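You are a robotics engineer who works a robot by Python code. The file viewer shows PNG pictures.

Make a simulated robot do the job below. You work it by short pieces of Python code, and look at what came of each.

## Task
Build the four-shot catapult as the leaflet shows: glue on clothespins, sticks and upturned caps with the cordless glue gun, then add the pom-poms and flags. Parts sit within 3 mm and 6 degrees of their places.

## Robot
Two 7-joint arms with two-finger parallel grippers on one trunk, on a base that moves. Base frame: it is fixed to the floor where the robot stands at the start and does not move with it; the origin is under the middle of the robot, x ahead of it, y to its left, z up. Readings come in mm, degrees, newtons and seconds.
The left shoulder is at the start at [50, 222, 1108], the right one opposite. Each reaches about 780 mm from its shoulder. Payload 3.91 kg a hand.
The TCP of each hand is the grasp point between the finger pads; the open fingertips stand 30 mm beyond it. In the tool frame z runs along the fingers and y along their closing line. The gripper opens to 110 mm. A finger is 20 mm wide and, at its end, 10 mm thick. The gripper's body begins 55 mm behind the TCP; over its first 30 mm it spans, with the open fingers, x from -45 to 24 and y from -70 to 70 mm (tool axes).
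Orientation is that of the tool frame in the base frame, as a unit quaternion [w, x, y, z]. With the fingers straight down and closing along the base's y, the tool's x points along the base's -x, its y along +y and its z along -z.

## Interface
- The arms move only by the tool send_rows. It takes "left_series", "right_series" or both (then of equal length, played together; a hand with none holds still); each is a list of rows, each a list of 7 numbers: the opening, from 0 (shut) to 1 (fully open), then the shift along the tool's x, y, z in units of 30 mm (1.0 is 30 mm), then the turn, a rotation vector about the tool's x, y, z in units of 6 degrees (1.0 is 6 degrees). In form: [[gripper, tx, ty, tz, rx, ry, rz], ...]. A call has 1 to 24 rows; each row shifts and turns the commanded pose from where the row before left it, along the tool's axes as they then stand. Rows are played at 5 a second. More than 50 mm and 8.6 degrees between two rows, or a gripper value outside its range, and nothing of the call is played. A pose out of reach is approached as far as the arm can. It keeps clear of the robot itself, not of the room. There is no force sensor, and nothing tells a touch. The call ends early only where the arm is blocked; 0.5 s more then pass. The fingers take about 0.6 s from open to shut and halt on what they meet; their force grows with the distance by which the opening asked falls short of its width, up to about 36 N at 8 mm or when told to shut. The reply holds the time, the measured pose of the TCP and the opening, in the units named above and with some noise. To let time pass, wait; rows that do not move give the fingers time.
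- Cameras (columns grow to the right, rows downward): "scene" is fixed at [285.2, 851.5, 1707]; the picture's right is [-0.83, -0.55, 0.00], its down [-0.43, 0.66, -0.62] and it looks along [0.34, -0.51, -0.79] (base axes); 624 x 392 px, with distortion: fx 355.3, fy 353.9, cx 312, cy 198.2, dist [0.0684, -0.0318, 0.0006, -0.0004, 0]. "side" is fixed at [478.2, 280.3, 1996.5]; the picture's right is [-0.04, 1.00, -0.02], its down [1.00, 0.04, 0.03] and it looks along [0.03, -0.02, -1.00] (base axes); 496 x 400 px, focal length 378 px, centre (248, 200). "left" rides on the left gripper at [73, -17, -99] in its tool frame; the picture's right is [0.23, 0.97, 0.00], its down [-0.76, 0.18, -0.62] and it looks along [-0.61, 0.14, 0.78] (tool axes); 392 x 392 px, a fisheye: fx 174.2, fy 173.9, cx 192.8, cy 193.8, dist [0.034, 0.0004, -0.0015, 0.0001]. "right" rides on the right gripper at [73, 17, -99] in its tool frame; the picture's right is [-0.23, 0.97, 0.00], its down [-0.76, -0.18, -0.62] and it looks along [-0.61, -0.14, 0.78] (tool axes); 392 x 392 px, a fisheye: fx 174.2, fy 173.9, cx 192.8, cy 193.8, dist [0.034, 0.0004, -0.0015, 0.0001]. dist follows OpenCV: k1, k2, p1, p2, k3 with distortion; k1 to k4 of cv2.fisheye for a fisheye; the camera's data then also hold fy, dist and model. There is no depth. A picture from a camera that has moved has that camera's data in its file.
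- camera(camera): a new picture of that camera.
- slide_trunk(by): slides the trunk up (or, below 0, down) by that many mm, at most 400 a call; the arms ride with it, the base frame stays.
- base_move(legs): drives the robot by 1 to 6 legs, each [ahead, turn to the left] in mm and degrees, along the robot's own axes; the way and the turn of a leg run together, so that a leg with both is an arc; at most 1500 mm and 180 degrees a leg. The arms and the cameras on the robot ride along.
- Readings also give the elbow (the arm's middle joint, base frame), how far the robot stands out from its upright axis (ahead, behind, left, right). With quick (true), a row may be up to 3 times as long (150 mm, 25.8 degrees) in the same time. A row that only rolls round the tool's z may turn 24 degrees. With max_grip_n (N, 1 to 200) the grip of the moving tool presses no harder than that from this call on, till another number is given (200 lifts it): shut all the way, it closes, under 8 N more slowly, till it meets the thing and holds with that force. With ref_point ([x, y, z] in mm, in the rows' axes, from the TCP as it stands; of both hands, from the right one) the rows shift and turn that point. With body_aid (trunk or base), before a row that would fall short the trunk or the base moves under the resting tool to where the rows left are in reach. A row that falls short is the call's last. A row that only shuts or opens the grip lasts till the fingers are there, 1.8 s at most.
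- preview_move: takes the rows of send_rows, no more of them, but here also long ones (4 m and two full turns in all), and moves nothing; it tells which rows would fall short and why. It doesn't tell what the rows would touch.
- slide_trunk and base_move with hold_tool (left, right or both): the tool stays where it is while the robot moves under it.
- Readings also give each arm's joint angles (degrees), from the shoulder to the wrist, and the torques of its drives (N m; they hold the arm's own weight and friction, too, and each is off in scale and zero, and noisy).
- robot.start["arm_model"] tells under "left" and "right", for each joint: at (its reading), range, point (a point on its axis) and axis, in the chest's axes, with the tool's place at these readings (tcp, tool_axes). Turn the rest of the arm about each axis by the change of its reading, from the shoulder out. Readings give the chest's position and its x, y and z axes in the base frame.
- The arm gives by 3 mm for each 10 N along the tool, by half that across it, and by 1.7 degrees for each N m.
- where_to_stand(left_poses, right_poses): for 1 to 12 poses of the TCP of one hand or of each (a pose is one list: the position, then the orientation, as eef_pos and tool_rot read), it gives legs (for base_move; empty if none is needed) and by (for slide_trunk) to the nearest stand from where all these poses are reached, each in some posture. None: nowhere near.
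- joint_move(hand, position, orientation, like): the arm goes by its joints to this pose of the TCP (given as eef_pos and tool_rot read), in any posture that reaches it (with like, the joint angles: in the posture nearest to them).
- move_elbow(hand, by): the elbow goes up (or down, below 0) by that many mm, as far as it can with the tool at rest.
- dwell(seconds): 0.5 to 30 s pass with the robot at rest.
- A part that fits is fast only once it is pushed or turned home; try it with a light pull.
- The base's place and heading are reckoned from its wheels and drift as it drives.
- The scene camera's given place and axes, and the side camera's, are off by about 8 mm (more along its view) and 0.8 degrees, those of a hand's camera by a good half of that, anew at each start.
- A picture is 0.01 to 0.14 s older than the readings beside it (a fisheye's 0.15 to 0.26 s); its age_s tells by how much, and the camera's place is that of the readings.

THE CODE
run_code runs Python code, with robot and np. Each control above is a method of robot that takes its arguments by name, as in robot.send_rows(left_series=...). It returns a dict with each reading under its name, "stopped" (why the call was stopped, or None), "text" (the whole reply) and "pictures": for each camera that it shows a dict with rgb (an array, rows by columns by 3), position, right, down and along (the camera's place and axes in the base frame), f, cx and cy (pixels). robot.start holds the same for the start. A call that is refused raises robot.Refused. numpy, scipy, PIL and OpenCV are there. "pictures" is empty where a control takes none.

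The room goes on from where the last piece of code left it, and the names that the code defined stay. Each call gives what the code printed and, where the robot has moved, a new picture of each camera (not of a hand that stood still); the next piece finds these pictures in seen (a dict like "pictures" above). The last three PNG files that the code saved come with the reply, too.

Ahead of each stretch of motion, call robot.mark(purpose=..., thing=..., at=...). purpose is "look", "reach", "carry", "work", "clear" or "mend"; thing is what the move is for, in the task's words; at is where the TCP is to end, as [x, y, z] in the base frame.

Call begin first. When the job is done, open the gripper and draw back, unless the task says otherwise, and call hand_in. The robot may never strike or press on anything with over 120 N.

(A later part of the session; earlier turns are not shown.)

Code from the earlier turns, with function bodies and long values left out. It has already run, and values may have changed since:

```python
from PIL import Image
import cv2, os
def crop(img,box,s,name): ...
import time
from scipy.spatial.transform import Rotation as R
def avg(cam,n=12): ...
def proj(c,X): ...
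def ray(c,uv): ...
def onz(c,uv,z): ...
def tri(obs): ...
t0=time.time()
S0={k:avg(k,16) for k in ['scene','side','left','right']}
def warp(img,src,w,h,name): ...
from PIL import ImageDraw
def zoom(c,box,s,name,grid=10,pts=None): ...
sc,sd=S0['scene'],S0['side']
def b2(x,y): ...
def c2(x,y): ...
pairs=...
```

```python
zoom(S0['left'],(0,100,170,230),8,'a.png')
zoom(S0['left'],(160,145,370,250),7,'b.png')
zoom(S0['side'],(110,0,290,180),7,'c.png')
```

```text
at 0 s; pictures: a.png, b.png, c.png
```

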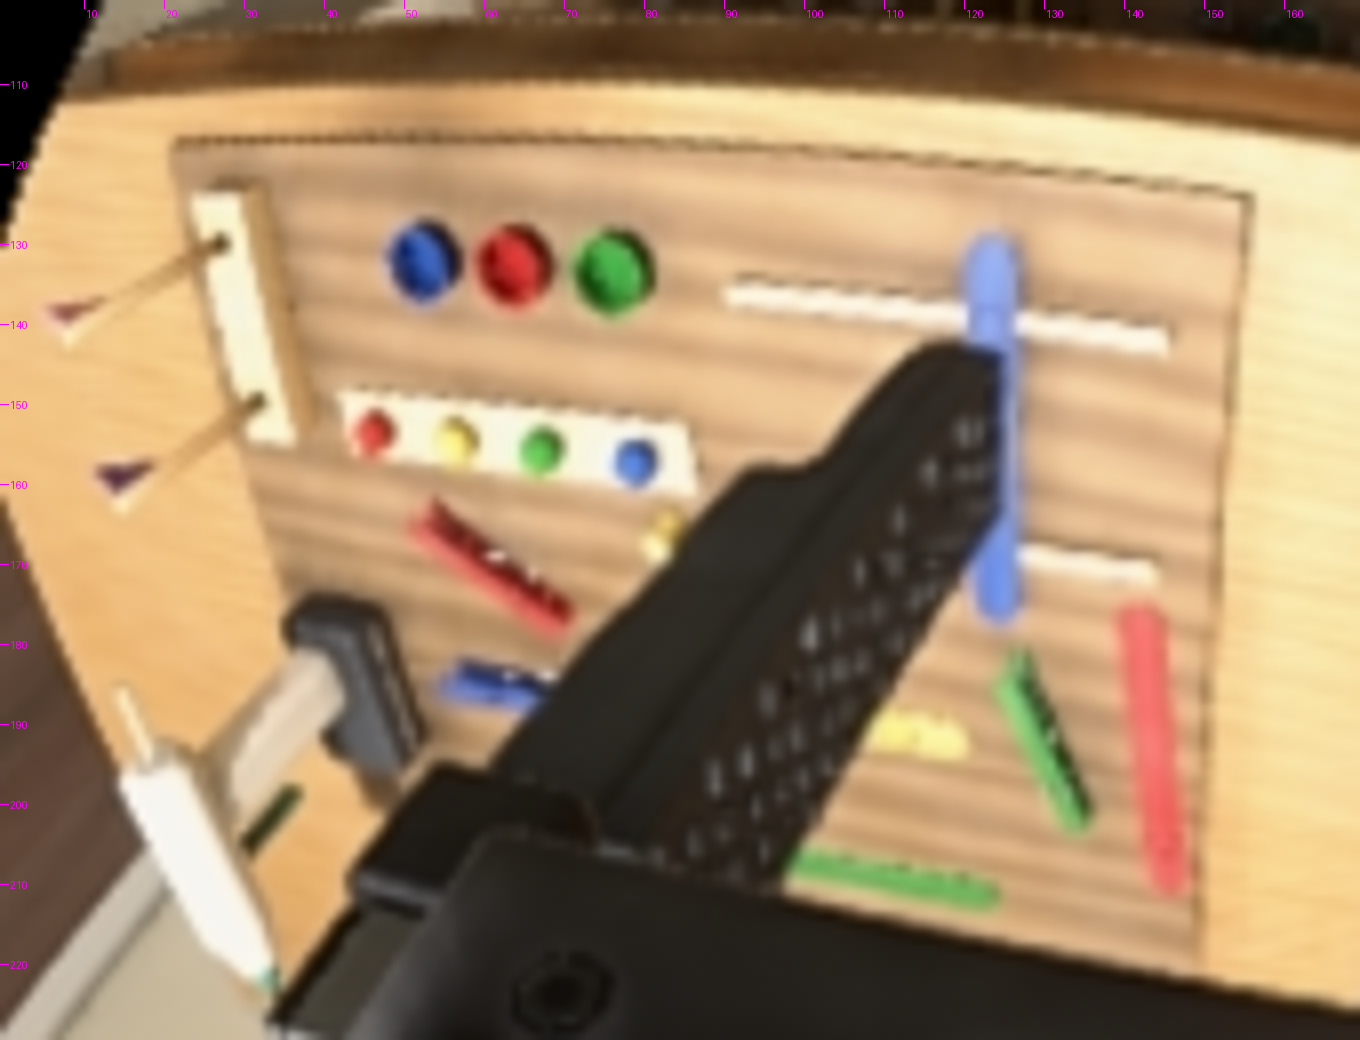

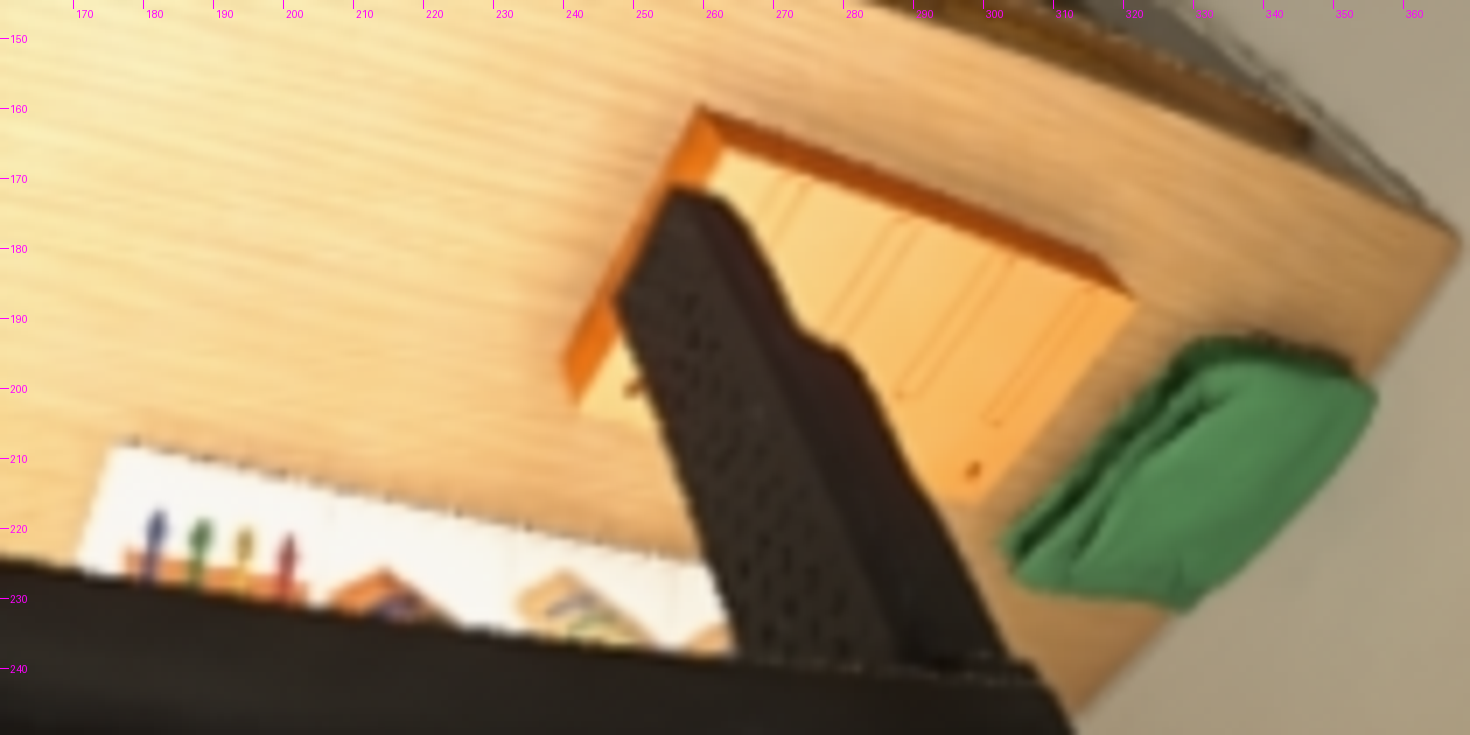

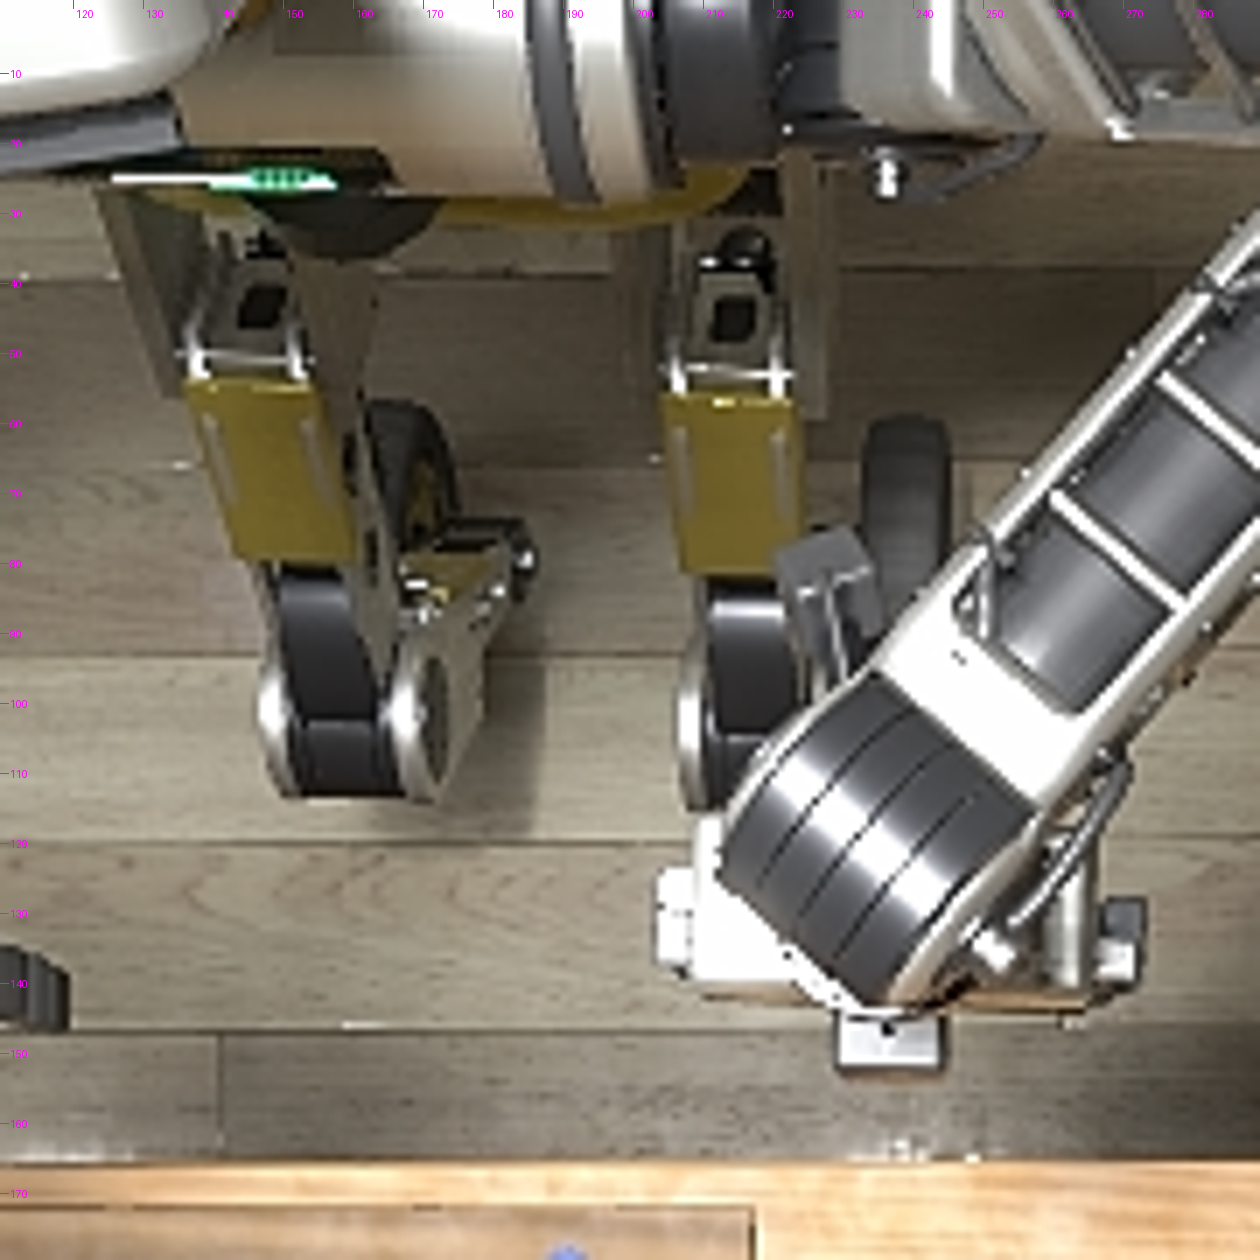

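```python
from scipy.optimize import least_squares
def Z(box,s): return lambda x,y:(box[0]+x/s-.5,box[1]+y/s-.5)
zL1=Z((0,100),8); zL2=Z((160,145),7); zR=Z((110,95),7); zSb=Z((220,228),9); zSg=Z((345,45),13); zDb=Z((300,175),11)
OB={}
def add(n,**k): OB.setdefault(n,{}).update(k)
for k,(a,b) in pairs.items(): add(k,scene=b2(*a),side=c2(*b))
add('tray NL',left=zL1(1252,198),right=zR(1260,95))
add('tray NR',side=c2(178,88),left=zL1(172,143),right=zR(100,378))
add('bcap',left=zL1(421,265),right=zR(485,385)); add('rcap',left=zL1(513,269),right=zR(601,355)); add('gcap',left=zL1(612,274),right=zR(717,326)); add('ycap',right=zR(688,868))
add('rpom',left=zL1(374,432),right=zR(438,573)); add('bpom',left=zL1(636,463),right=zR(757,495))
add('ypom',scene=b2(803,541),side=c2(513,362),left=zL1(456,441),right=zR(542,546)); add('gpom',scene=b2(767,592),side=c2(616,362),left=zL1(542,451),right=zR(649,520))
add('gluestick',left=zL1(120,688),right=zR(305,890)); add('trigtip',left=zL1(297,790))
add('hole_pk',side=c2(270,167),left=zL1(221,243),right=zR(228,440)); add('hole_pu',side=c2(272,329),left=zL1(257,402),right=zR(296,586),scene=zSg(914,795))
add('top_pk',side=c2(160,168),left=zL1(68,340)); add('top_pu',side=c2(162,342),left=zL1(120,506),scene=zSg(990,535),right=zR(245,717))
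add('rail1a',scene=b2(829,763),side=c2(826,200),left=zL1(724,294),right=zR(843,305)); add('rail1b',scene=b2(689,990),side=c2(1197,197),left=zL1(1169,341),right=zR(1237,232))
add('rail2a',scene=b2(656,692),side=c2(828,406),right=zR(875,505)); add('rail2b',scene=b2(507,910),side=c2(1198,404),left=zL1(1157,573),right=zR(1237,433))
add('bh_R',scene=zSb(679,140),side=zDb(214,568),left=zL2(632,389)); add('bh_L',scene=zSb(195,703),side=zDb(995,631),left=zL2(974,470))
add('bc_NR',scene=zSb(1046,312),side=zDb(176,122),left=zL2(724,148)); add('bc_NL',scene=zSb(498,1047),side=zDb(1113,190),left=zL2(1138,297))
add('bc_FL',scene=zSb(90,725),side=zDb(1066,713),left=zL2(978,503)); add('bc_FR',scene=zSb(667,60),side=zDb(133,636),left=zL2(578,412))
add('bb_NR',side=zDb(158,120),left=zL2(698,103),scene=zSb(1043,357)); add('bb_FR',side=zDb(117,628),left=zL2(560,362))
def adj(c,p):
    c=dict(c); Rm=R.from_rotvec(np.radians(p[3:6])).as_matrix()
    c['position']=c['position']+p[:3]
    for k in ('right','down','along'): c[k]=Rm@c[k]
    return c
cams=['scene','side','left','right']; names=list(OB)
X0=np.array([tri([(S0[c],np.array(uv)) for c,uv in OB[n].items()])[0] for n in names])
same=[['tray FL','tray NL','tray FR','tray NR'],['bcap','rcap','gcap','ycap'],['rpom','ypom','gpom','bpom'],['bh_R','bh_L','bc_NR','bc_NL','bc_FL','bc_FR'],['rail1a','rail1b','rail2a','rail2b'],['hole_pk','hole_pu'],['top_pk','top_pu'],['bb_NR','bb_FR']]
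def res(p):
    r=[]; C={c:adj(S0[c],p[6*i:6*i+6]) for i,c in enumerate(cams)}; X=p[24:].reshape(-1,3)
    for i,n in enumerate(names):
        for c,uv in OB[n].items(): r+=list((proj(C[c],X[i])[0]-uv)/0.4)
    for i,c in enumerate(cams):
        s=(6,.6) if i<2 else (3,.4)
        r+=list(p[6*i:6*i+3]/s[0])+list(p[6*i+3:6*i+6]/s[1])
    for g in same:
        z=np.array([X[names.index(n),2] for n in g]); r+=list((z-z.mean())/0.3)
    return np.array(r)
sol=least_squares(res,np.r_[np.zeros(24),X0.ravel()],loss='soft_l1')
print(sol.p if hasattr(sol,'p') else sol.x[:24].reshape(4,6).round(2), np.sqrt(np.mean(sol.fun**2)))
C0={c:adj(S0[c],sol.x[6*i:6*i+6]) for i,c in enumerate(cams)}
W={n:sol.x[24:].reshape(-1,3)[i] for i,n in enumerate(names)}
for n in names: print(n,W[n].round(1))
print('knee',tri([(C0['scene'],np.array((440,292))),(C0['side'],np.array((215,113)))]))
print('table edge',onz(C0['side'],[(120,165.5),(280,165.5),(480,165.5)],866))
print('knee z',[onz(C0['side'],(158,113.5),z).round() for z in (250,350,450)], onz(C0['side'],(239,59),120))
print('leaflet',[tri([(C0['scene'],np.array(a)),(C0['side'],np.array(b))])[0].round() for a,b in zip([(125.7,193),(258.3,95.8),(304,182),(203.8,283.3)],[(414.5,362),(238.5,343.5),(247,260.5),(383.5,274)])])
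```

```text
[[ 0.89 -2.21  4.39  0.65  0.67 -0.03]
 [-0.1  -0.27 -0.55  0.13 -0.04  0.01]
 [ 2.28  0.87 -0.92 -0.36 -0.17  0.3 ]
 [-2.71 -0.25  0.13 -0.07  0.01  0.  ]] 0.46664023196572885
tray FL [792.7 175.3 843.3]
tray NL [436.  159.9 843.3]
tray FR [ 813.8 -295.4  843.3]
ycap [ 771.3 -127.5  858.2]
bcap [ 492.8 -154.1  858.3]
rcap [ 490.8 -108.8  858.2]
gcap [488.8 -64.1 858.2]
rpom [ 569.5 -196.9  857.7]
bpom [563.9 -61.5 857.7]
nozzle [ 795.7 -246.8  980. ]
gluestick [ 616.3 -251.6  983.9]
trigtip [ 719.9 -242.3  922.3]
tray NR [ 453.7 -308.5  843.3]
ypom [ 567.5 -151.4  857.7]
gpom [ 565.7 -106.5  857.7]
hole_pk [ 485.9 -255.7  867.9]
hole_pu [ 556.  -253.3  867.9]
top_pk [ 488.5 -260.7  949.7]
top_pu [ 557.6 -258.1  949.7]
rail1a [491.5 -17.7 854.6]
rail1b [484.6 142.9 854.5]
rail2a [580.9 -14.6 854.5]
rail2b [574.1 146.3 854.5]
bh_R [586.8 471.1 874.1]
bh_L [595.2 681.3 874.1]
bc_NR [466.6 456.8 874. ]
bc_NL [475.7 706.5 874.1]
bc_FL [615.5 700.9 874.1]
bc_FR [605.7 450.8 874.1]
bb_NR [466.  456.3 838.7]
bb_FR [607.3 451.4 838.7]
knee (array([163.85901716,  90.30891667, 338.63793721]), [array([0.72, 0.19]), array([0.16, 0.61])])
table edge [[ 428.06629134 -130.23140881  866.        ]
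 [ 410.71054731  349.38904072  866.        ]
 [ 389.43967859  937.20271235  866.        ]]
knee z [array([[ 155., -184.,  250.]]), array([[ 174., -157.,  350.]]), array([[ 192., -131.,  450.]])] [[-147.53386101  173.3857905   120.        ]]
leaflet [array([ 878.,  672., 1103.]), array([ 852.,  253., 1104.]), array([702., 261., 845.]), array([729., 681., 836.])]
at 0 s; pictures: none, as the robot has not moved
```

```python
D=C0['side']
def sz(x,y,z): return onz(D,c2(x,y),z)[0]
parts={}
for n,(a,b,z) in {'pin_r':((599,559),(436,452),857),'pin_y':((838,585),(722,428),857),'pin_g':((1130,700),(1068,517),857),'pin_b':((612,650),(412,652),857),
 'st_r':((1184,443),(1217,785),845),'st_y':((678,626),(1025,626),845),'st_g':((1039,831),(698,833),845),'st_b':((1059,474),(1056,126),856)}.items():
    A,B=sz(*a,z),sz(*b,z); parts[n]=(A,B); d=A-B
    print(n,A.round(1),B.round(1),'c',((A+B)/2).round(1),'L',np.linalg.norm(d).round(1),'dir',np.degrees(np.arctan2(d[1],d[0])).round(1))
AM=robot.start['arm_model']
def fk(h,q):
    m=AM[h]; Rm=np.eye(3); t=np.zeros(3); pts=[]
    for i in range(7):
        a=np.array(m['axis'][i]); a=a/np.linalg.norm(a); p=np.array(m['point'][i]); pts.append(Rm@p+t)
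        Ri=R.from_rotvec(a*np.radians(q[i]-m['at'][i])).as_matrix()
        t=t+Rm@(p-Ri@p); Rm=Rm@Ri
    return Rm@np.array(m['tcp'])+t, Rm@np.array(m['tool_axes']).T, np.array(pts)
def ik(h,p,Rt,q0,base=(0,0,0),cz=1108.9,w=0.02):
    Rb=R.from_euler('z',base[2],degrees=True).as_matrix(); pl=Rb.T@(np.array(p)-[base[0],base[1],cz]); Rl=Rb.T@Rt
    rg=np.array(AM[h]['range']); q0=np.clip(q0,rg[:,0]+3.1,rg[:,1]-3.1)
    def f(q):
        a,b,_=fk(h,q); return np.r_[a-pl,np.degrees(R.from_matrix(b@Rl.T).as_rotvec())*3,w*(q-q0)]
    s=least_squares(f,q0,bounds=(rg[:,0]+3,rg[:,1]-3),max_nfev=60)
    return s.x,np.linalg.norm(s.fun[:6])
def Rz(a): return R.from_euler('z',a,degrees=True).as_matrix()
def Ry(a): return R.from_euler('y',a,degrees=True).as_matrix()
def Rx(a): return R.from_euler('x',a,degrees=True).as_matrix()
DOWN=np.diag([-1.,1,-1])
def down(yaw,pitch=0): return Rz(yaw)@Ry(-pitch)@DOWN   # pitch>0: fingers lean ahead, away from the camera side
def quat(Rm): x,y,z,w=R.from_matrix(Rm).as_quat(); return [w,x,y,z]
def qmat(q): return R.from_quat([q[1],q[2],q[3],q[0]]).as_matrix()
def pose(p,Rm): return [float(v) for v in list(p)+quat(Rm)]
print(down(0,20)[:,2])
def gunR(yaw,pitch):  # barrel heading yaw, pitched down by pitch; left hand on its left side
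    return Rz(yaw)@Ry(pitch)@np.array([[0,-1,0],[0,0,-1],[1,0,0]],float)
print(gunR(0,0),gunR(0,90).round(2))
rp=[pose([771,-127,875],down(0)),pose([767,25,873],down(-90)),pose([487,-260,930],down(0)),pose([520,675,905],down(0)),pose([595,681,950],down(0))]
lp=[pose([470,490,975],gunR(30,90)),pose([500,670,975],gunR(30,90))]
print(robot.where_to_stand(left_poses=lp,right_poses=rp))
print(robot.where_to_stand(left_poses=[pose([695,-245,930],gunR(0,0))]))
print(robot.where_to_stand(right_poses=[pose([771,-127,875],down(0,20))]+rp[1:],left_poses=lp))
```

```text
pin_r [ 651.6 -112.1  857. ] [ 607.7 -184.8  857. ] c [ 629.6 -148.4  857. ] L 84.9 dir 58.9
pin_y [658.7  -7.3 857. ] [592.3 -59.9 857. ] c [625.5 -33.6 857. ] L 84.7 dir 38.4
pin_g [703.7 121.6 857. ] [625.  92. 857.] c [664.4 106.8 857. ] L 84.0 dir 20.6
pin_b [ 691.1 -105.4  857. ] [ 695.6 -193.2  857. ] c [ 693.4 -149.3  857. ] L 87.9 dir 92.9
st_r [592.1 139.8 845. ] [742.  159.4 845. ] c [667.1 149.6 845. ] L 151.2 dir -172.5
st_y [681.6 -80.5 845. ] [675.3  72.6 845. ] c [678.4  -3.9 845. ] L 153.3 dir -87.7
st_g [765.7  81.7 845. ] [773.  -69.1 845. ] c [769.3   6.3 845. ] L 151.0 dir 92.8
st_b [606.6  87.3 856. ] [456.   81.1 856. ] c [531.3  84.2 856. ] L 150.7 dir 2.3
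[ 0.34202014  0.         -0.93969262]
[[ 0. -1.  0.]
 [ 0.  0. -1.]
 [ 1.  0.  0.]] [[ 1. -0.  0.]
 [ 0.  0. -1.]
 [ 0.  1.  0.]]
{'stopped': None, 'text': 'legs: None\nby: None', 'legs': None, 'by': None, 'pictures': {}}
{'stopped': None, 'text': 'legs: [[75.0, 0.0], [0.0, -60.0]]\nby: 0.0', 'legs': [[75.0, 0.0], [0.0, -60.0]], 'by': 0.0, 'pictures': {}}
{'stopped': None, 'text': 'legs: None\nby: None', 'legs': None, 'by': None, 'pictures': {}}
at 0 s; pictures: scene, side
```

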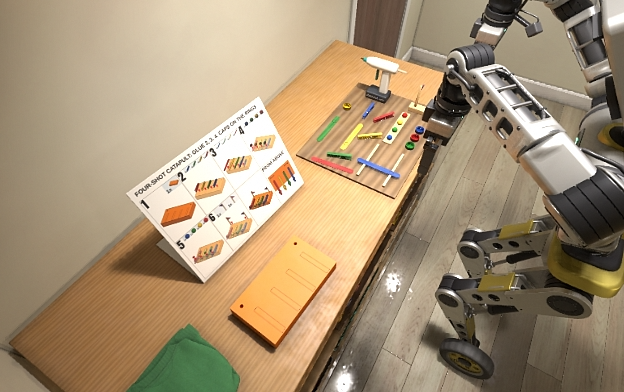

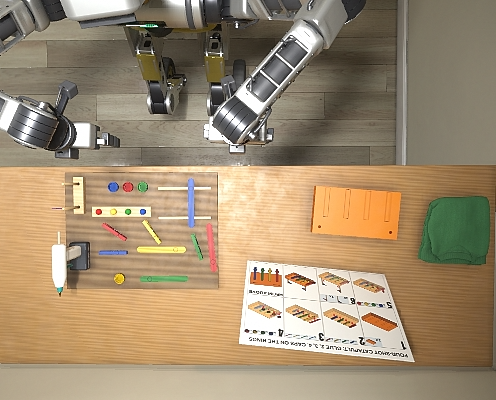

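```python
def legs2pose(legs,start=(-1.1,2.2,0)):
    x,y,h=start
    for a,t in legs:
        if abs(t)<1e-6: x+=a*np.cos(np.radians(h)); y+=a*np.sin(np.radians(h))
        else:
            r=a/np.radians(t); x+=r*(np.sin(np.radians(h+t))-np.sin(np.radians(h))); y-=r*(np.cos(np.radians(h+t))-np.cos(np.radians(h))); h+=t
    return np.round([x,y,h],1)
def wts(**k):
    r=robot.where_to_stand(**k); return None if r['legs'] is None else (legs2pose(r['legs']),r['by'],r['legs'])
print('far cap',wts(right_poses=[rp[0]]))
print('far stick',wts(right_poses=[rp[1]]))
print('tray',wts(right_poses=rp[:3]))
print('board R',wts(right_poses=rp[3:]))
print('board both',wts(right_poses=rp[3:],left_poses=lp))
print('red lane + green stick',wts(right_poses=[rp[1],rp[3]]))
print('red lane + red pin',wts(right_poses=[pose([630,-148,873],down(59)),rp[3]]))
print('red lane + red stick',wts(right_poses=[pose([660,150,873],down(0)),rp[3]]))
print('blue lane + blue pin',wts(right_poses=[pose([693,-149,873],down(90)),pose([515,490,905],down(0))]))
print('L: red lane + red pin',wts(left_poses=[pose([630,-148,873],down(59)),rp[3]]))
print('L: red lane + blue pin',wts(left_poses=[pose([693,-149,873],down(90)),rp[3]]))
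print('R gun on board',wts(right_poses=[pose([470,675,975],Rz(0)@Ry(90)@np.array([[0,1,0],[0,0,1],[1,0,0]],float))]))
```

```text
far cap (array([ 73.9, -72.8,  60. ]), 0.0, [[0.0, -45.0], [106.1, 0.0], [0.0, 105.0]])
far stick (array([73.9, 77.2, 60. ]), 0.0, [[0.0, 45.0], [106.1, 0.0], [0.0, 15.0]])
tray (array([73.9,  2.2, 60. ]), 0.0, [[75.0, 0.0], [0.0, 60.0]])
board R (array([ 73.4, 677.3,  15. ]), 0.0, [[0.0, 83.7], [679.2, 0.0], [0.0, -68.7]])
board both (array([ 73.4, 677.3,  15. ]), 0.0, [[0.0, 83.7], [679.2, 0.0], [0.0, -68.7]])
red lane + green stick (array([ 73.7, 302.2,  60. ]), 0.0, [[0.0, 76.0], [309.2, 0.0], [0.0, -16.0]])
red lane + red pin (array([ 73.7, 302.2,  60. ]), 0.0, [[0.0, 76.0], [309.2, 0.0], [0.0, -16.0]])
red lane + red stick (array([ 73.8, 377.2,  60. ]), 0.0, [[0.0, 78.7], [382.4, 0.0], [0.0, -18.7]])
blue lane + blue pin (array([ 74. , 152.1,  60. ]), 0.0, [[0.0, 63.4], [167.7, 0.0], [0.0, -3.4]])
L: red lane + red pin (array([ 74. , 152.1, -60. ]), 0.0, [[0.0, 63.4], [167.7, 0.0], [0.0, -123.4]])
L: red lane + blue pin (array([ 74. , 152.1, -60. ]), 0.0, [[0.0, 63.4], [167.7, 0.0], [0.0, -123.4]])
R gun on board (array([ 74.2, 452.1,   0. ]), 0.0, [[0.0, 80.5], [456.2, 0.0], [0.0, -80.5]])
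at 0 s; pictures: scene, side
```

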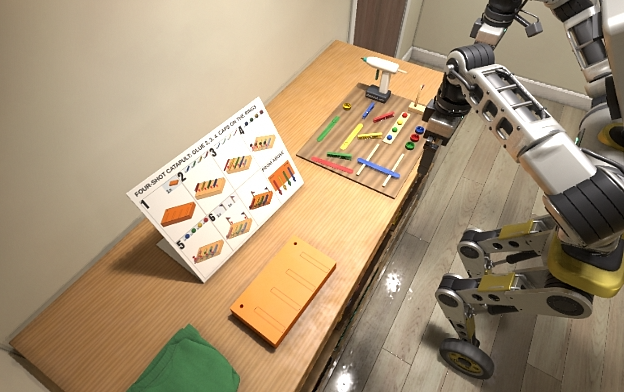

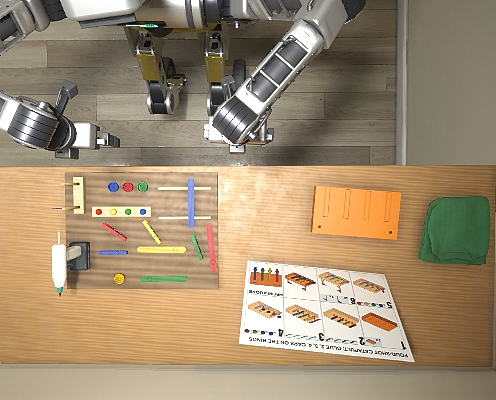

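```python
def ortho(c,o,ex,ey,w,h,s,name=None,grid=10,src='rgb',lab=(0,0),sg=(1,1)):
    # picture of the plane o+u*ex+v*ey, u in 0..w, v in 0..h (mm), s px/mm
    u,v=np.meshgrid((np.arange(int(w*s))+.5)/s,(np.arange(int(h*s))+.5)/s)
    X=np.array(o,float)+u.reshape(-1,1)*np.array(ex,float)+v.reshape(-1,1)*np.array(ey,float)
    uv=proj(c,X).astype(np.float32).reshape(u.shape+(2,))
    o_=cv2.remap(c[src].astype(np.float32),uv[...,0],uv[...,1],cv2.INTER_CUBIC)
    if grid is None: return o_
    im=Image.fromarray(np.clip(o_,0,255).astype(np.uint8)); d=ImageDraw.Draw(im)
    if grid:
        for a in np.arange(0,w,grid): d.line([(a*s,0),(a*s,8)],fill=(255,0,255)); d.text((a*s+2,8),'%d'%(lab[0]+sg[0]*a),fill=(255,0,255))
        for a in np.arange(0,h,grid): d.line([(0,a*s),(8,a*s)],fill=(255,0,255)); d.text((10,a*s-5),'%d'%(lab[1]+sg[1]*a),fill=(255,0,255))
    if name: im.save(name)
    return im
ortho(C0['scene'],(600,-246,1020),(1,0,0),(0,0,-1),210,190,5,'a.png',lab=(600,1020),sg=(1,-1))
zoom(S0['scene'],(280,130,560,392),4,'b.png',grid=20)
B=(125,288,55)
rq=np.array(AM['right']['at']); lq=np.array(AM['left']['at'])
for n,p,Rm in [('ycap',(771,-127,873),down(0)),('gstick',(769,25,873),down(-87)),('gstick2',(769,25,873),down(93)),('flag',(487,-258,930),down(90)),('bcap',(492,-154,873),down(90)),('rpin',(630,-148,873),down(59)),('bpin',(693,-149,873),down(93)),('red lane',(520,675,905),down(0)),('red lane180',(520,675,905),down(180)),('blue lane',(512,490,905),down(0)),('blue cap',(440,490,925),down(0)),('hole',(595,681,950),down(90))]:
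    q,e=ik('right',p,Rm,rq,B); el=Rz(B[2])@fk('right',q)[2][3]+[B[0],B[1],1109]; print(n,q.round(),round(e,1),el.round())
for yaw in (30,60,90):
  for p in [(440,490,1000),(520,490,975),(450,675,1000),(520,675,975)]:
    Rm=gunR(yaw,90); q,e=ik('left',np.array(p)-45*Rm[:,0],Rm,lq,B); el=Rz(B[2])@fk('left',q)[2][3]+[B[0],B[1],1109]; print(yaw,p,q.round(),round(e,1),el.round())
for B2 in [(140,0,-20),(120,0,-35),(75,0,-60)]:
    q,e=ik('left',(697,-245,930),gunR(0,0),lq,B2); el=Rz(B2[2])@fk('left',q)[2][3]+[B2[0],B2[1],1109]; print(B2,q.round(),round(e,1),el.round())
```

```text
ycap [  84.  122. -100.   69.  -90.   74. -169.] 41.5 [ 469.  -65. 1120.]
gstick [ 103.  118. -103.   81.  -96.   88.  -74.] 0.0 [ 491.  -51. 1077.]
gstick2 [ -31.  130.  -68.   81. -161.  -44. -128.] 0.1 [ 589.  142. 1256.]
flag [  25.  134. -144.   80. -161.  -51. -169.] 15.3 [ 463.   -7. 1280.]
bcap [  19.  136. -132.  104. -161.  -32. -169.] 6.0 [ 467.   12. 1298.]
rpin [   5.  125. -113.   85. -159.  -43. -123.] 0.0 [ 532.   37. 1262.]
bpin [   0.  118. -107.   70. -161.  -51. -148.] 0.0 [ 555.   40. 1232.]
red lane [  99.   18. -109.   68.  -76.   79.  -78.] 0.0 [ 560.  394. 1147.]
red lane180 [ 121.   16. -144.  109. -129.   32. -169.] 130.7 [ 542.  371. 1242.]
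blue lane [ 104.   52. -109.  117.  -86.   79.  -61.] 0.0 [ 630.  232. 1149.]
blue cap [ 106.   44. -107.  125.  -83.   79.  -47.] 0.0 [ 620.  270. 1167.]
hole [  95.   23.  -93.   63.  -90.   89. -169.] 26.4 [ 577.  375. 1131.]
30 (440, 490, 1000) [-63. 144.  61. 131. 161. -11. 169.] 153.5 [ -29.  735. 1214.]
30 (520, 490, 975) [-63. 144.  61. 128. 161.  -9. 169.] 204.1 [ -29.  735. 1214.]
30 (450, 675, 1000) [-63. 144.  59. 102. 161. -40. 169.] 151.6 [ -29.  736. 1214.]
30 (520, 675, 975) [-63. 144.  58. 106. 161. -27. 169.] 187.3 [ -30.  736. 1213.]
60 (440, 490, 1000) [ -63.  144.   55.  136.  114.   18. -109.] 103.2 [ -30.  736. 1213.]
60 (520, 490, 975) [ -63.  144.   57.  131.  112.   13. -104.] 173.6 [ -30.  736. 1213.]
60 (450, 675, 1000) [-63. 144.  45. 112.  69.  29. -63.] 60.4 [ -31.  737. 1209.]
60 (520, 675, 975) [-63. 144.  49. 112.  72.  20. -64.] 126.2 [ -31.  737. 1211.]
90 (440, 490, 1000) [-63. 144.  59. 141. -20. -29.  34.] 139.7 [ -29.  736. 1214.]
90 (520, 490, 975) [-63. 144.  60. 135. -20. -21.  35.] 204.2 [ -29.  736. 1214.]
90 (450, 675, 1000) [-63. 144.  49. 123. -43. -27.  56.] 74.6 [ -31.  737. 1211.]
90 (520, 675, 975) [-63. 144.  52. 119. -41. -19.  56.] 141.2 [ -30.  736. 1212.]
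(140, 0, -20) [-63. 144.  43. 107. 112.  18. 169.] 148.6 [ 534.  268. 1209.]
(120, 0, -35) [-63. 144.  28. 101. 115.  35. 169.] 75.5 [ 571.  160. 1205.]
(75, 0, -60) [  2.  62.  -5.  85. 161. -32.  80.] 0.0 [530. 178. 967.]
at 0 s; pictures: a.png, b.png
```

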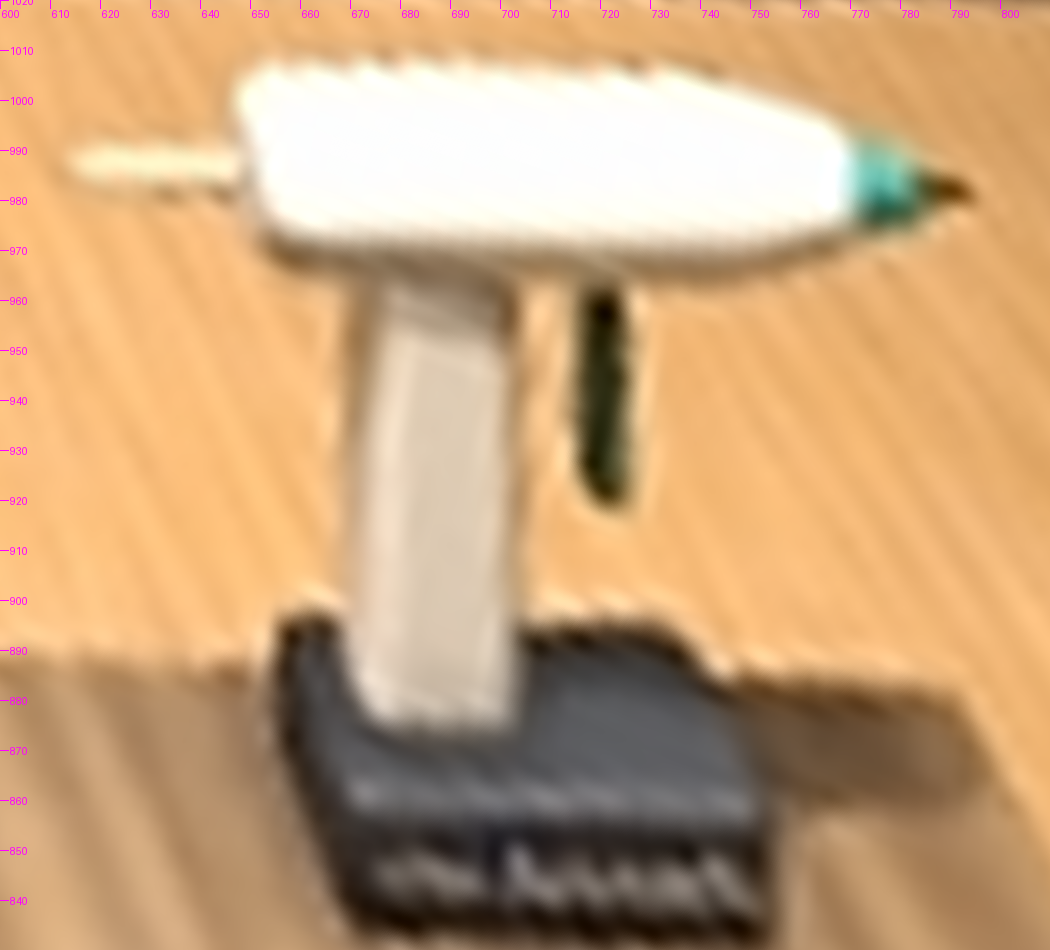

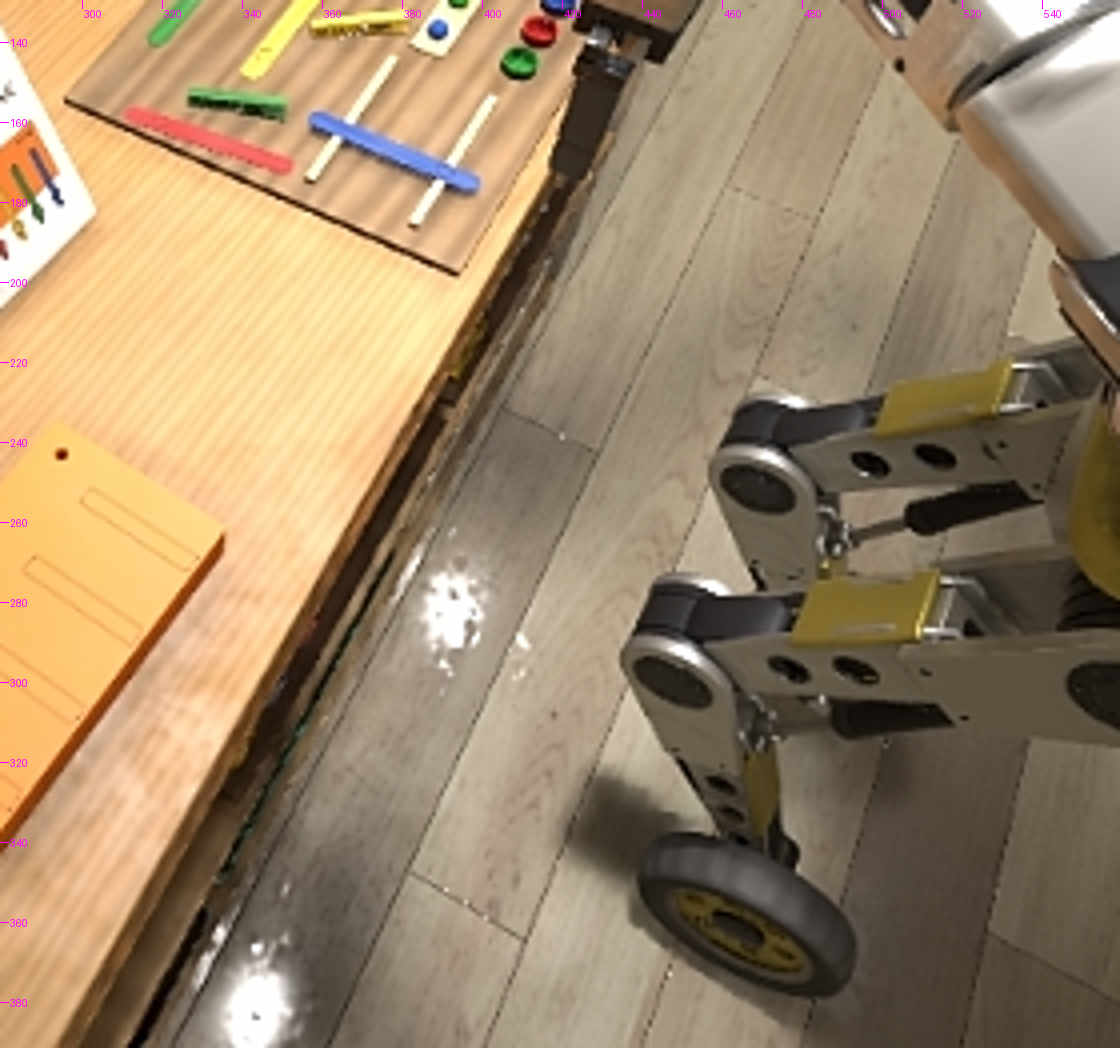

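```python
print('cab bottom',onz(C0['scene'],[(280+165/4,130+1045/4),(280+400/4,130+585/4),(280+560/4,130+265/4)],0).round())
print('top edge',onz(C0['scene'],[(280+62/4,130+1045/4),(280+300/4,130+620/4),(280+520/4,130+230/4)],839).round())
print('wheel hub',onz(C0['scene'],(280+742/4,130+928/4),105).round(), onz(C0['scene'],(280+742/4,130+928/4),125).round())
rng=np.random.default_rng(0)
def multi(h,p,Rm,B,n=25,cz=1108.9):
    rg=np.array(AM[h]['range']); mid=rg.mean(1); out=[]
    for i in range(n):
        q,e=ik(h,p,Rm,rng.uniform(rg[:,0]*.8+mid*.2,rg[:,1]*.8+mid*.2),B,cz,w=0.001)
        if e<1:
            m=np.min(np.minimum(q-rg[:,0],rg[:,1]-q)); out.append((m,q))
    out.sort(key=lambda a:-a[0]); return out
def show(h,p,Rm,B,k=3,n=25):
    for m,q in multi(h,p,Rm,B,n)[:k]:
        el=Rz(B[2])@fk(h,q)[2][3]+[B[0],B[1],1109]; print('   ',round(m),q.round(),el.round())
for B2 in [(140,0,-20),(120,0,-40),(75,0,-60)]:
    print(B2); show('left',(697,-245,935),gunR(0,0),B2,5)
for yaw in (45,90,120):
  for p in [(440,490,1000),(520,675,975)]:
    Rm=gunR(yaw,90); print(yaw,p); show('left',np.array(p)-47*Rm[:,0],Rm,B,3)
```

```text
cab bottom [[ 396.  600.    0.]
 [ 422.   -5.    0.]
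 [ 458. -607.   -0.]]
top edge [[388. 753. 839.]
 [398. 471. 839.]
 [413.  92. 839.]]
wheel hub [[-49. 193. 105.]] [[-45. 201. 125.]]
(140, 0, -20)
    43 [  72.   20.  -94.   59.   18.   33. -122.] [ 548.  177. 1021.]
    43 [  73.   20.  -96.   59.   21.   33. -124.] [ 549.  176. 1025.]
    43 [  74.   20.  -96.   59.   22.   33. -124.] [ 549.  176. 1026.]
    43 [  66.   20.  -80.   59.   -4.   32. -110.] [538. 179. 994.]
    40 [ 58.  17. -64.  59. -29.  34. -96.] [522. 173. 963.]
(120, 0, -40)
    64 [  48.   49.  -58.   80.  -12.   25. -105.] [562. 197. 976.]
    64 [ 42.  45. -47.  80. -29.  27. -94.] [550. 193. 954.]
    64 [ 44.  47. -52.  80. -21.  26. -99.] [556. 195. 965.]
    61 [ 34.  38. -31.  80. -52.  34. -79.] [527. 178. 919.]
    45 [ 27.  22.  -6.  80. -81.  50. -69.] [482. 128. 872.]
(75, 0, -60)
    58 [  5.  42.  16.  86. -63.  46. -74.] [485. 137. 892.]
    58 [  1.  56.   3.  86. -35.  35. -89.] [518. 171. 943.]
    58 [   3.   68.  -13.   86.   -4.   31. -110.] [543. 182. 994.]
    54 [  9.  31.  25.  86. -77.  57. -69.] [463.  99. 866.]
    52 [ 11.  29.  28.  86.  99. -60. 112.] [457.  87. 861.]
45 (440, 490, 1000)
    29 [  49.   24.  -69.  115.  109.  -26. -140.] [ 11. 691. 930.]
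    29 [  86.   25. -108.  115. -127.  -17.  114.] [  42.  745. 1083.]
    29 [ 24.   7. -42. 115. -94.  56.  46.] [ 30. 580. 844.]
45 (520, 675, 975)
    41 [ 75.  18. -91.  65.  -2.  52. -14.] [  74.  726. 1034.]
    41 [ 73.  18. -88.  65.  -6.  52. -12.] [  73.  724. 1025.]
    40 [ 77.  17. -95.  65.   2.  52. -16.] [  76.  728. 1042.]
90 (440, 490, 1000)
    17 [  68.    8. -100.  127.  -24.  -64.   -3.] [109. 695. 993.]
    17 [ 61.   9. -95. 127. -24. -62. -10.] [ 97. 685. 964.]
    17 [ 37.   8. -78. 127. -20. -52. -38.] [ 58. 618. 874.]
90 (520, 675, 975)
    42 [ 65.  19. -86.  97. -27. -22.   4.] [ 56. 717. 990.]
    42 [ 62.  19. -81.  97. -22. -20.  -5.] [ 53. 710. 975.]
    40 [  83.   18. -107.   97.  -41.  -32.   36.] [  77.  732. 1066.]
120 (440, 490, 1000)
    12 [ 28. -11. -82. 112. -50. -78. -34.] [115. 525. 857.]
    8 [ 11. -15. -74. 112. -58. -63. -45.] [ 84. 449. 833.]
    8 [ 10. -15. -74. 112. -58. -63. -46.] [ 83. 447. 832.]
120 (520, 675, 975)
    27 [ 64.   4. -88.  92. -25. -62.  -1.] [125. 677. 979.]
    27 [ 60.   4. -84.  92. -27. -60.  -5.] [121. 669. 963.]
    25 [ 53.   2. -76.  92. -30. -57. -12.] [116. 651. 935.]
at 0 s; pictures: none, as the robot has not moved
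```

```python
from scipy.spatial.transform import Slerp
def campose(c): return np.stack([c['right'],c['down'],c['along']],1),np.array(c['position'])
MOUNT={}
def snap(cam,n=10):
    ims=[];Ps=[];Rs=[]
    for i in range(n):
        p=robot.camera(camera=cam)['pictures'][cam]; ims.append(p['rgb'].astype(np.float32)); a,b=campose(p); Rs.append(a); Ps.append(b)
    p=dict(p); p['f32']=np.mean(ims,0); p['rgb']=np.clip(p['f32']+.5,0,255).astype(np.uint8); p['cam']=cam
    Rm=R.from_matrix(np.array(Rs)).mean().as_matrix(); p['position']=np.mean(Ps,0); p['right'],p['down'],p['along']=Rm.T
    p['pstd']=np.std(Ps,0); p['rstd']=np.degrees(np.std((R.from_matrix(np.array(Rs))*R.from_matrix(Rm).inv()).as_rotvec(),0))
    return p
for h in ('left','right'):
    c=snap(h,20); print(h,c['position'].round(2),c['pstd'].round(2),c['rstd'].round(3))
    Rc,pc=campose(robot.start['pictures'][h]); Rt=qmat(robot.start[h+'_tool_rot']); pt=np.array(robot.start[h+'_eef_pos'])
    print((Rt.T@(pc-pt)).round(2),(Rt.T@Rc).T.round(4))
    Rc,pc=campose(c); print((Rt.T@(pc-pt)).round(2))
LAST=dict(robot.start)
CMD={h:[np.array(LAST[h+'_eef_pos'],float),qmat(LAST[h+'_tool_rot'])] for h in ('left','right')}
GRIP={'left':1.0,'right':1.0}
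def meas(h,r=None):
    r=r or LAST; return np.array(r[h+'_eef_pos'],float),qmat(r[h+'_tool_rot'])
def sync(h): CMD[h]=list(meas(h))
def rep(r,hs=('left','right')):
    global LAST; LAST=r
    s='t=%.1f'%r['time']+(' STOPPED: %s'%r['stopped'] if r['stopped'] else '')
    for h in hs:
        p,Rm=meas(h); s+='\n %s p=%s err=%s rot=%s gap=%.1f q=%s'%(h,p.round(1),(p-CMD[h][0]).round(1),np.degrees(R.from_matrix(Rm@CMD[h][1].T).as_rotvec()).round(1),r[h+'_finger_gap'],np.round(r[h+'_joint angles']).astype(int))
    print(s); return r
def curve(h,wps,v=45,w=8.0,blend=30,n=None,g=None,gspan=(0,1),ease=True,start=None):
    # wps: [(pos,rot or None)]; returns a list of (pos,rot,grip), one per row; corners are rounded
    p0,R0=start or CMD[h]; Ps=[np.array(p0,float)]; Rs=[R0]
    for p,Rm in wps: Ps.append(np.array(p,float)); Rs.append(Rs[-1] if Rm is None else Rm)
    Ps=np.array(Ps); rot=R.from_matrix(np.array(Rs))
    L=np.linalg.norm(np.diff(Ps,axis=0),axis=1); A=np.degrees((rot[1:]*rot[:-1].inv()).magnitude())
    vv=np.broadcast_to(v,L.shape); T=np.maximum(np.maximum(L/vv,A/w),1e-3); tk=np.r_[0,np.cumsum(T)]
    sl=Slerp(tk,rot)
    def lin(t): return np.array([np.interp(t,tk,Ps[:,i]) for i in range(3)])
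    def at(t):
        for i in range(1,len(tk)-1):
            b=min(blend,L[i-1]*.45,L[i]*.45)
            if b<.5: continue
            ta=tk[i]-T[i-1]*b/L[i-1]; tb=tk[i]+T[i]*b/L[i]
            if ta<t<tb:
                u=.5*(t-ta)/(tk[i]-ta) if t<tk[i] else .5+.5*(t-tk[i])/(tb-tk[i])
                return (1-u)**2*lin(ta)+2*u*(1-u)*Ps[i]+u*u*lin(tb)
        return lin(t)
    N=n or int(np.ceil(tk[-1]+(1.0 if ease else 0)-1e-6)); N=max(N,1)
    wt=np.ones(N)
    if ease and N>=3: wt[0]=wt[-1]=.5
    ts=np.minimum(np.cumsum(wt)/wt.sum()*tk[-1],tk[-1]); g0=GRIP[h]; out=[]
    for i,t in enumerate(ts):
        f=np.clip(((i+1)/N-gspan[0])/max(gspan[1]-gspan[0],1e-6),0,1)
        out.append((at(t),sl(t).as_matrix(),g0 if g is None else g0+(g-g0)*f))
    return out
def torows(h,seq):
    p,Rm=CMD[h]; rows=[]
    for q,Rn,g in seq:
        rows.append([float(np.clip(g,0,1))]+[float(a) for a in Rm.T@(q-p)/30]+[float(a) for a in np.degrees(R.from_matrix(Rm.T@Rn).as_rotvec())/6]); p,Rm=q,Rn
    return rows
def hold(h,n,g=None,at=None):
    p,Rm=at or CMD[h]; return [(p,Rm,GRIP[h] if g is None else g)]*n
def play(left=None,right=None,check=True,**kw):
    S={h:list(s) for h,s in (('left',left),('right',right)) if s}
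    N=max(len(s) for s in S.values())
    for s in S.values(): s+=[s[-1]]*(N-len(s))
    k=int(np.ceil(N/24)); cuts=np.linspace(0,N,k+1).round().astype(int)
    for a,b in zip(cuts[:-1],cuts[1:]):
        args={h+'_series':torows(h,s[a:b]) for h,s in S.items()}
        r=robot.send_rows(**args,**kw)
        for h,s in S.items(): CMD[h]=[s[b-1][0],s[b-1][1]]; GRIP[h]=s[b-1][2]
        if r['stopped']:
            rep(r,list(S)); print(r['text']); raise RuntimeError('stopped')
    return rep(r,list(S))
def prev(left=None,right=None):
    S={h:list(s) for h,s in (('left',left),('right',right)) if s}
    N=max(len(s) for s in S.values())
    for s in S.values(): s+=[s[-1]]*(N-len(s))
    if N>24:
        idx=np.linspace(0,N-1,24).round().astype(int); S={h:[s[i] for i in idx] for h,s in S.items()}
    r=robot.preview_move(**{h+'_series':torows(h,s) for h,s in S.items()}); print(r['text']); return r
Bg=(127,-40,-35)
Rpre=Rz(35)@gunR(0,0); ppre=Rz(35)@(np.array([690,-70,1020.])-[127,-40,0]); print(ppre)
qpre,e=ik('left',ppre,Rpre,np.array([55,45,-70,85,0,25,-110.])); print(qpre.round(),e)
print(ik('left',(697,-245,935),gunR(0,0),qpre,Bg))
prev(left=curve('left',[(ppre,Rpre)]))
```

```text
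left [ 296.8  225.4 1269. ] [0. 0. 0.] [0. 0. 0.]
[ 74.44 -15.05 -97.12] [[ 2.237e-01  9.747e-01 -6.000e-04]
 [-7.638e-01  1.749e-01 -6.212e-01]
 [-6.054e-01  1.394e-01  7.836e-01]]
[ 74.44 -15.05 -97.12]
right [ 319.6  -73.6 1283.3] [0. 0. 0.] [0. 0. 0.]
[ 74.54  18.85 -99.1 ] [[-2.285e-01  9.736e-01  7.000e-04]
 [-7.608e-01 -1.780e-01 -6.241e-01]
 [-6.075e-01 -1.430e-01  7.813e-01]]
[ 74.54  18.85 -99.1 ]
[ 478.38989403  298.34897234 1020.        ]
[  54.   84.  -67.  101.    9.   40. -110.] 0.006119325214851211
(array([  56.09352397,   50.34689352,  -72.0566838 ,   81.83673181,
          3.8443569 ,   27.30304191, -116.16054559]), np.float64(0.004770728973163685))
left hand would fall short: row 14, 15, 16, 17, 18, 19 (row 14: joint 1, 5 at its end (1 is at the shoulder); short by 7.0 mm and 4.0 degrees; another posture of the arm reaches the last pose; with body_aid the robot looks for a place from which the rows are in reach)
at 0 s; pictures: scene, side
```

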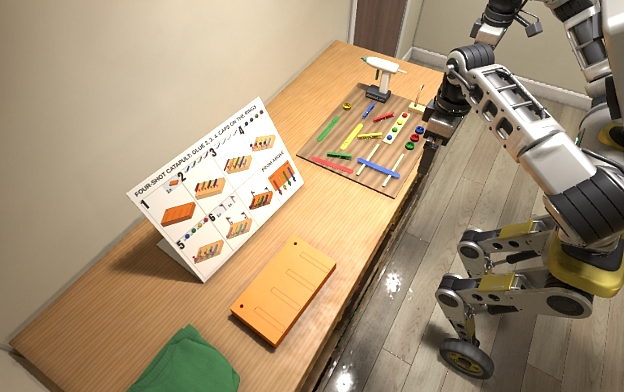

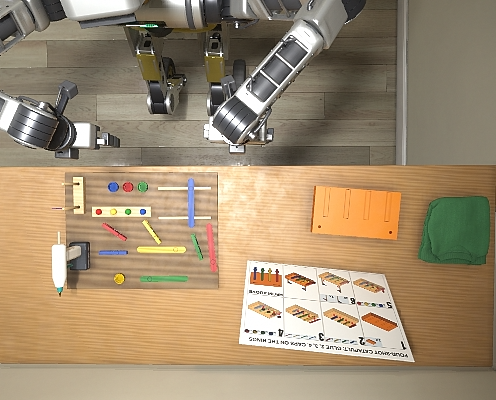

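```python
robot.mark(purpose='reach',thing='cordless glue gun',at=[690,-70,1020])
r=robot.joint_move(hand='left',position=[float(a) for a in ppre],orientation=[float(a) for a in quat(Rpre)],like=[float(a) for a in qpre])
CMD['left']=[ppre,Rpre]; rep(r); print(r['text'])
L1=snap('left')
```

```text
t=5.4
 left p=[ 477.9  297.1 1020. ] err=[-0.5 -1.2  0. ] rot=[-0.1 -0.   0.2] gap=110.2 q=[  43   83  -56  101    7   40 -108]
 right p=[ 394.   -92.6 1184.2] err=[-0.1  0.   0. ] rot=[0. 0. 0.] gap=110.1 q=[ 127   26  -90   87  -56  108 -113]
time: 5.4
left_eef_pos: [477.9, 297.1, 1020.0]
left_tool_rot: [0.326, 0.627, -0.325, 0.628]
left_finger_gap: 110.2
left_joint angles: [42.7, 83.1, -55.6, 100.9, 6.8, 39.5, -108.2]
left_joint torques: [7.06, 7.05, 6.0, 0.62, 0.6, 0.42, 0.04]
left_elbow: [91.3, 512.8, 1078.0]
right_eef_pos: [394.0, -92.6, 1184.2]
right_tool_rot: [0.0, 0.001, 1.0, 0.0]
right_finger_gap: 110.1
right_joint angles: [127.4, 25.9, -89.5, 86.9, -56.2, 107.5, -113.4]
right_joint torques: [15.21, 0.22, 5.45, -2.47, 0.08, 0.19, -0.01]
right_elbow: [270.1, -336.4, 1277.1]
trunk travel left (down, up): [-350.0, 132.0]
robot x, y, heading: [-1.1, 2.2, 0.0]
stands out: [549.0, 293.0, 573.0, 395.0]
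chest position: [-0.4, -0.6, 1110.1]
chest axes: [[1.0, 0.0, 0.0], [0.0, 1.0, 0.0], [0.0, 0.0, 1.0]]
at 5 s; pictures: scene, left, side
```

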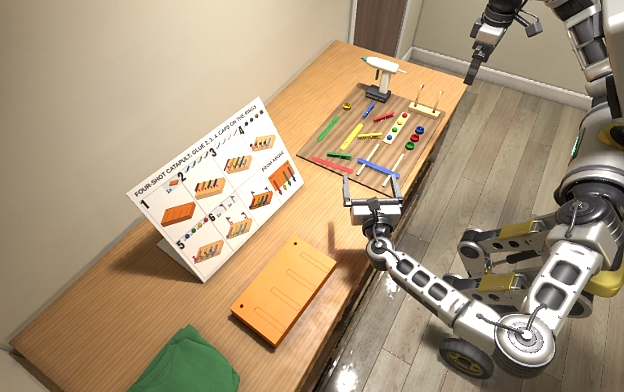

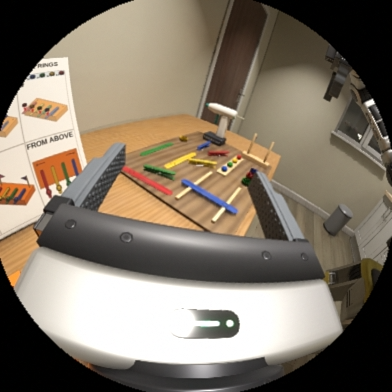

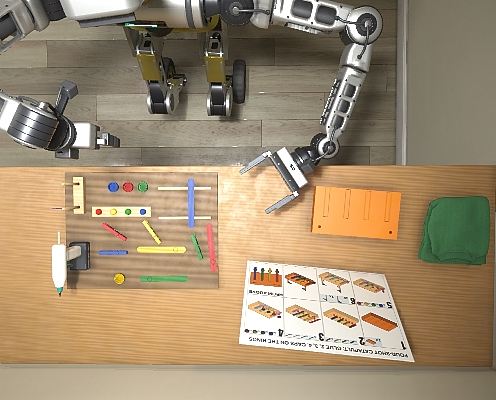

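```python
print('wall',onz(C0['side'],[(398,20),(396,150)],0).round())
print((L1['position']),meas('left')[1].T@(L1['position']-meas('left')[0]))
SC1=snap('scene'); SD1=snap('side')
robot.mark(purpose='reach',thing='cordless glue gun',at=[690,-70,1020])
r=robot.base_move(legs=[[135,-35]])
LAST=r; sync('left'); sync('right'); rep(r); print(r['robot x, y, heading'],r['chest position'])
L2=snap('left',16); R2=snap('right',10)
print(meas('left')[1].T@(L2['position']-meas('left')[0]), meas('right')[1].T@(R2['position']-meas('right')[0]))
zoom(L2,(120,60,280,220),7,'a.png')
```

```text
wall [[-411.  980.    0.]
 [ 257. 1003.    0.]]
[ 433.9  389.4 1091.8] [  72.00247485  -17.14740478 -100.6585323 ]
t=7.7
 left p=[ 690.2  -75.8 1019.1] err=[0. 0. 0.] rot=[0. 0. 0.] gap=110.2 q=[  43   83  -56  101    7   40 -108]
 right p=[ 392.6 -343.3 1184.1] err=[0. 0. 0.] rot=[0. 0. 0.] gap=110.1 q=[ 127   26  -90   87  -56  108 -113]
[124.5, -36.8, -35.4] [126.4, -39.2, 1109.8]
[ 73.8        -14.80129115 -99.98480775] [ 74.03161828  16.68110947 -98.82302404]
at 8 s; pictures: scene, right, left, side, a.png
```

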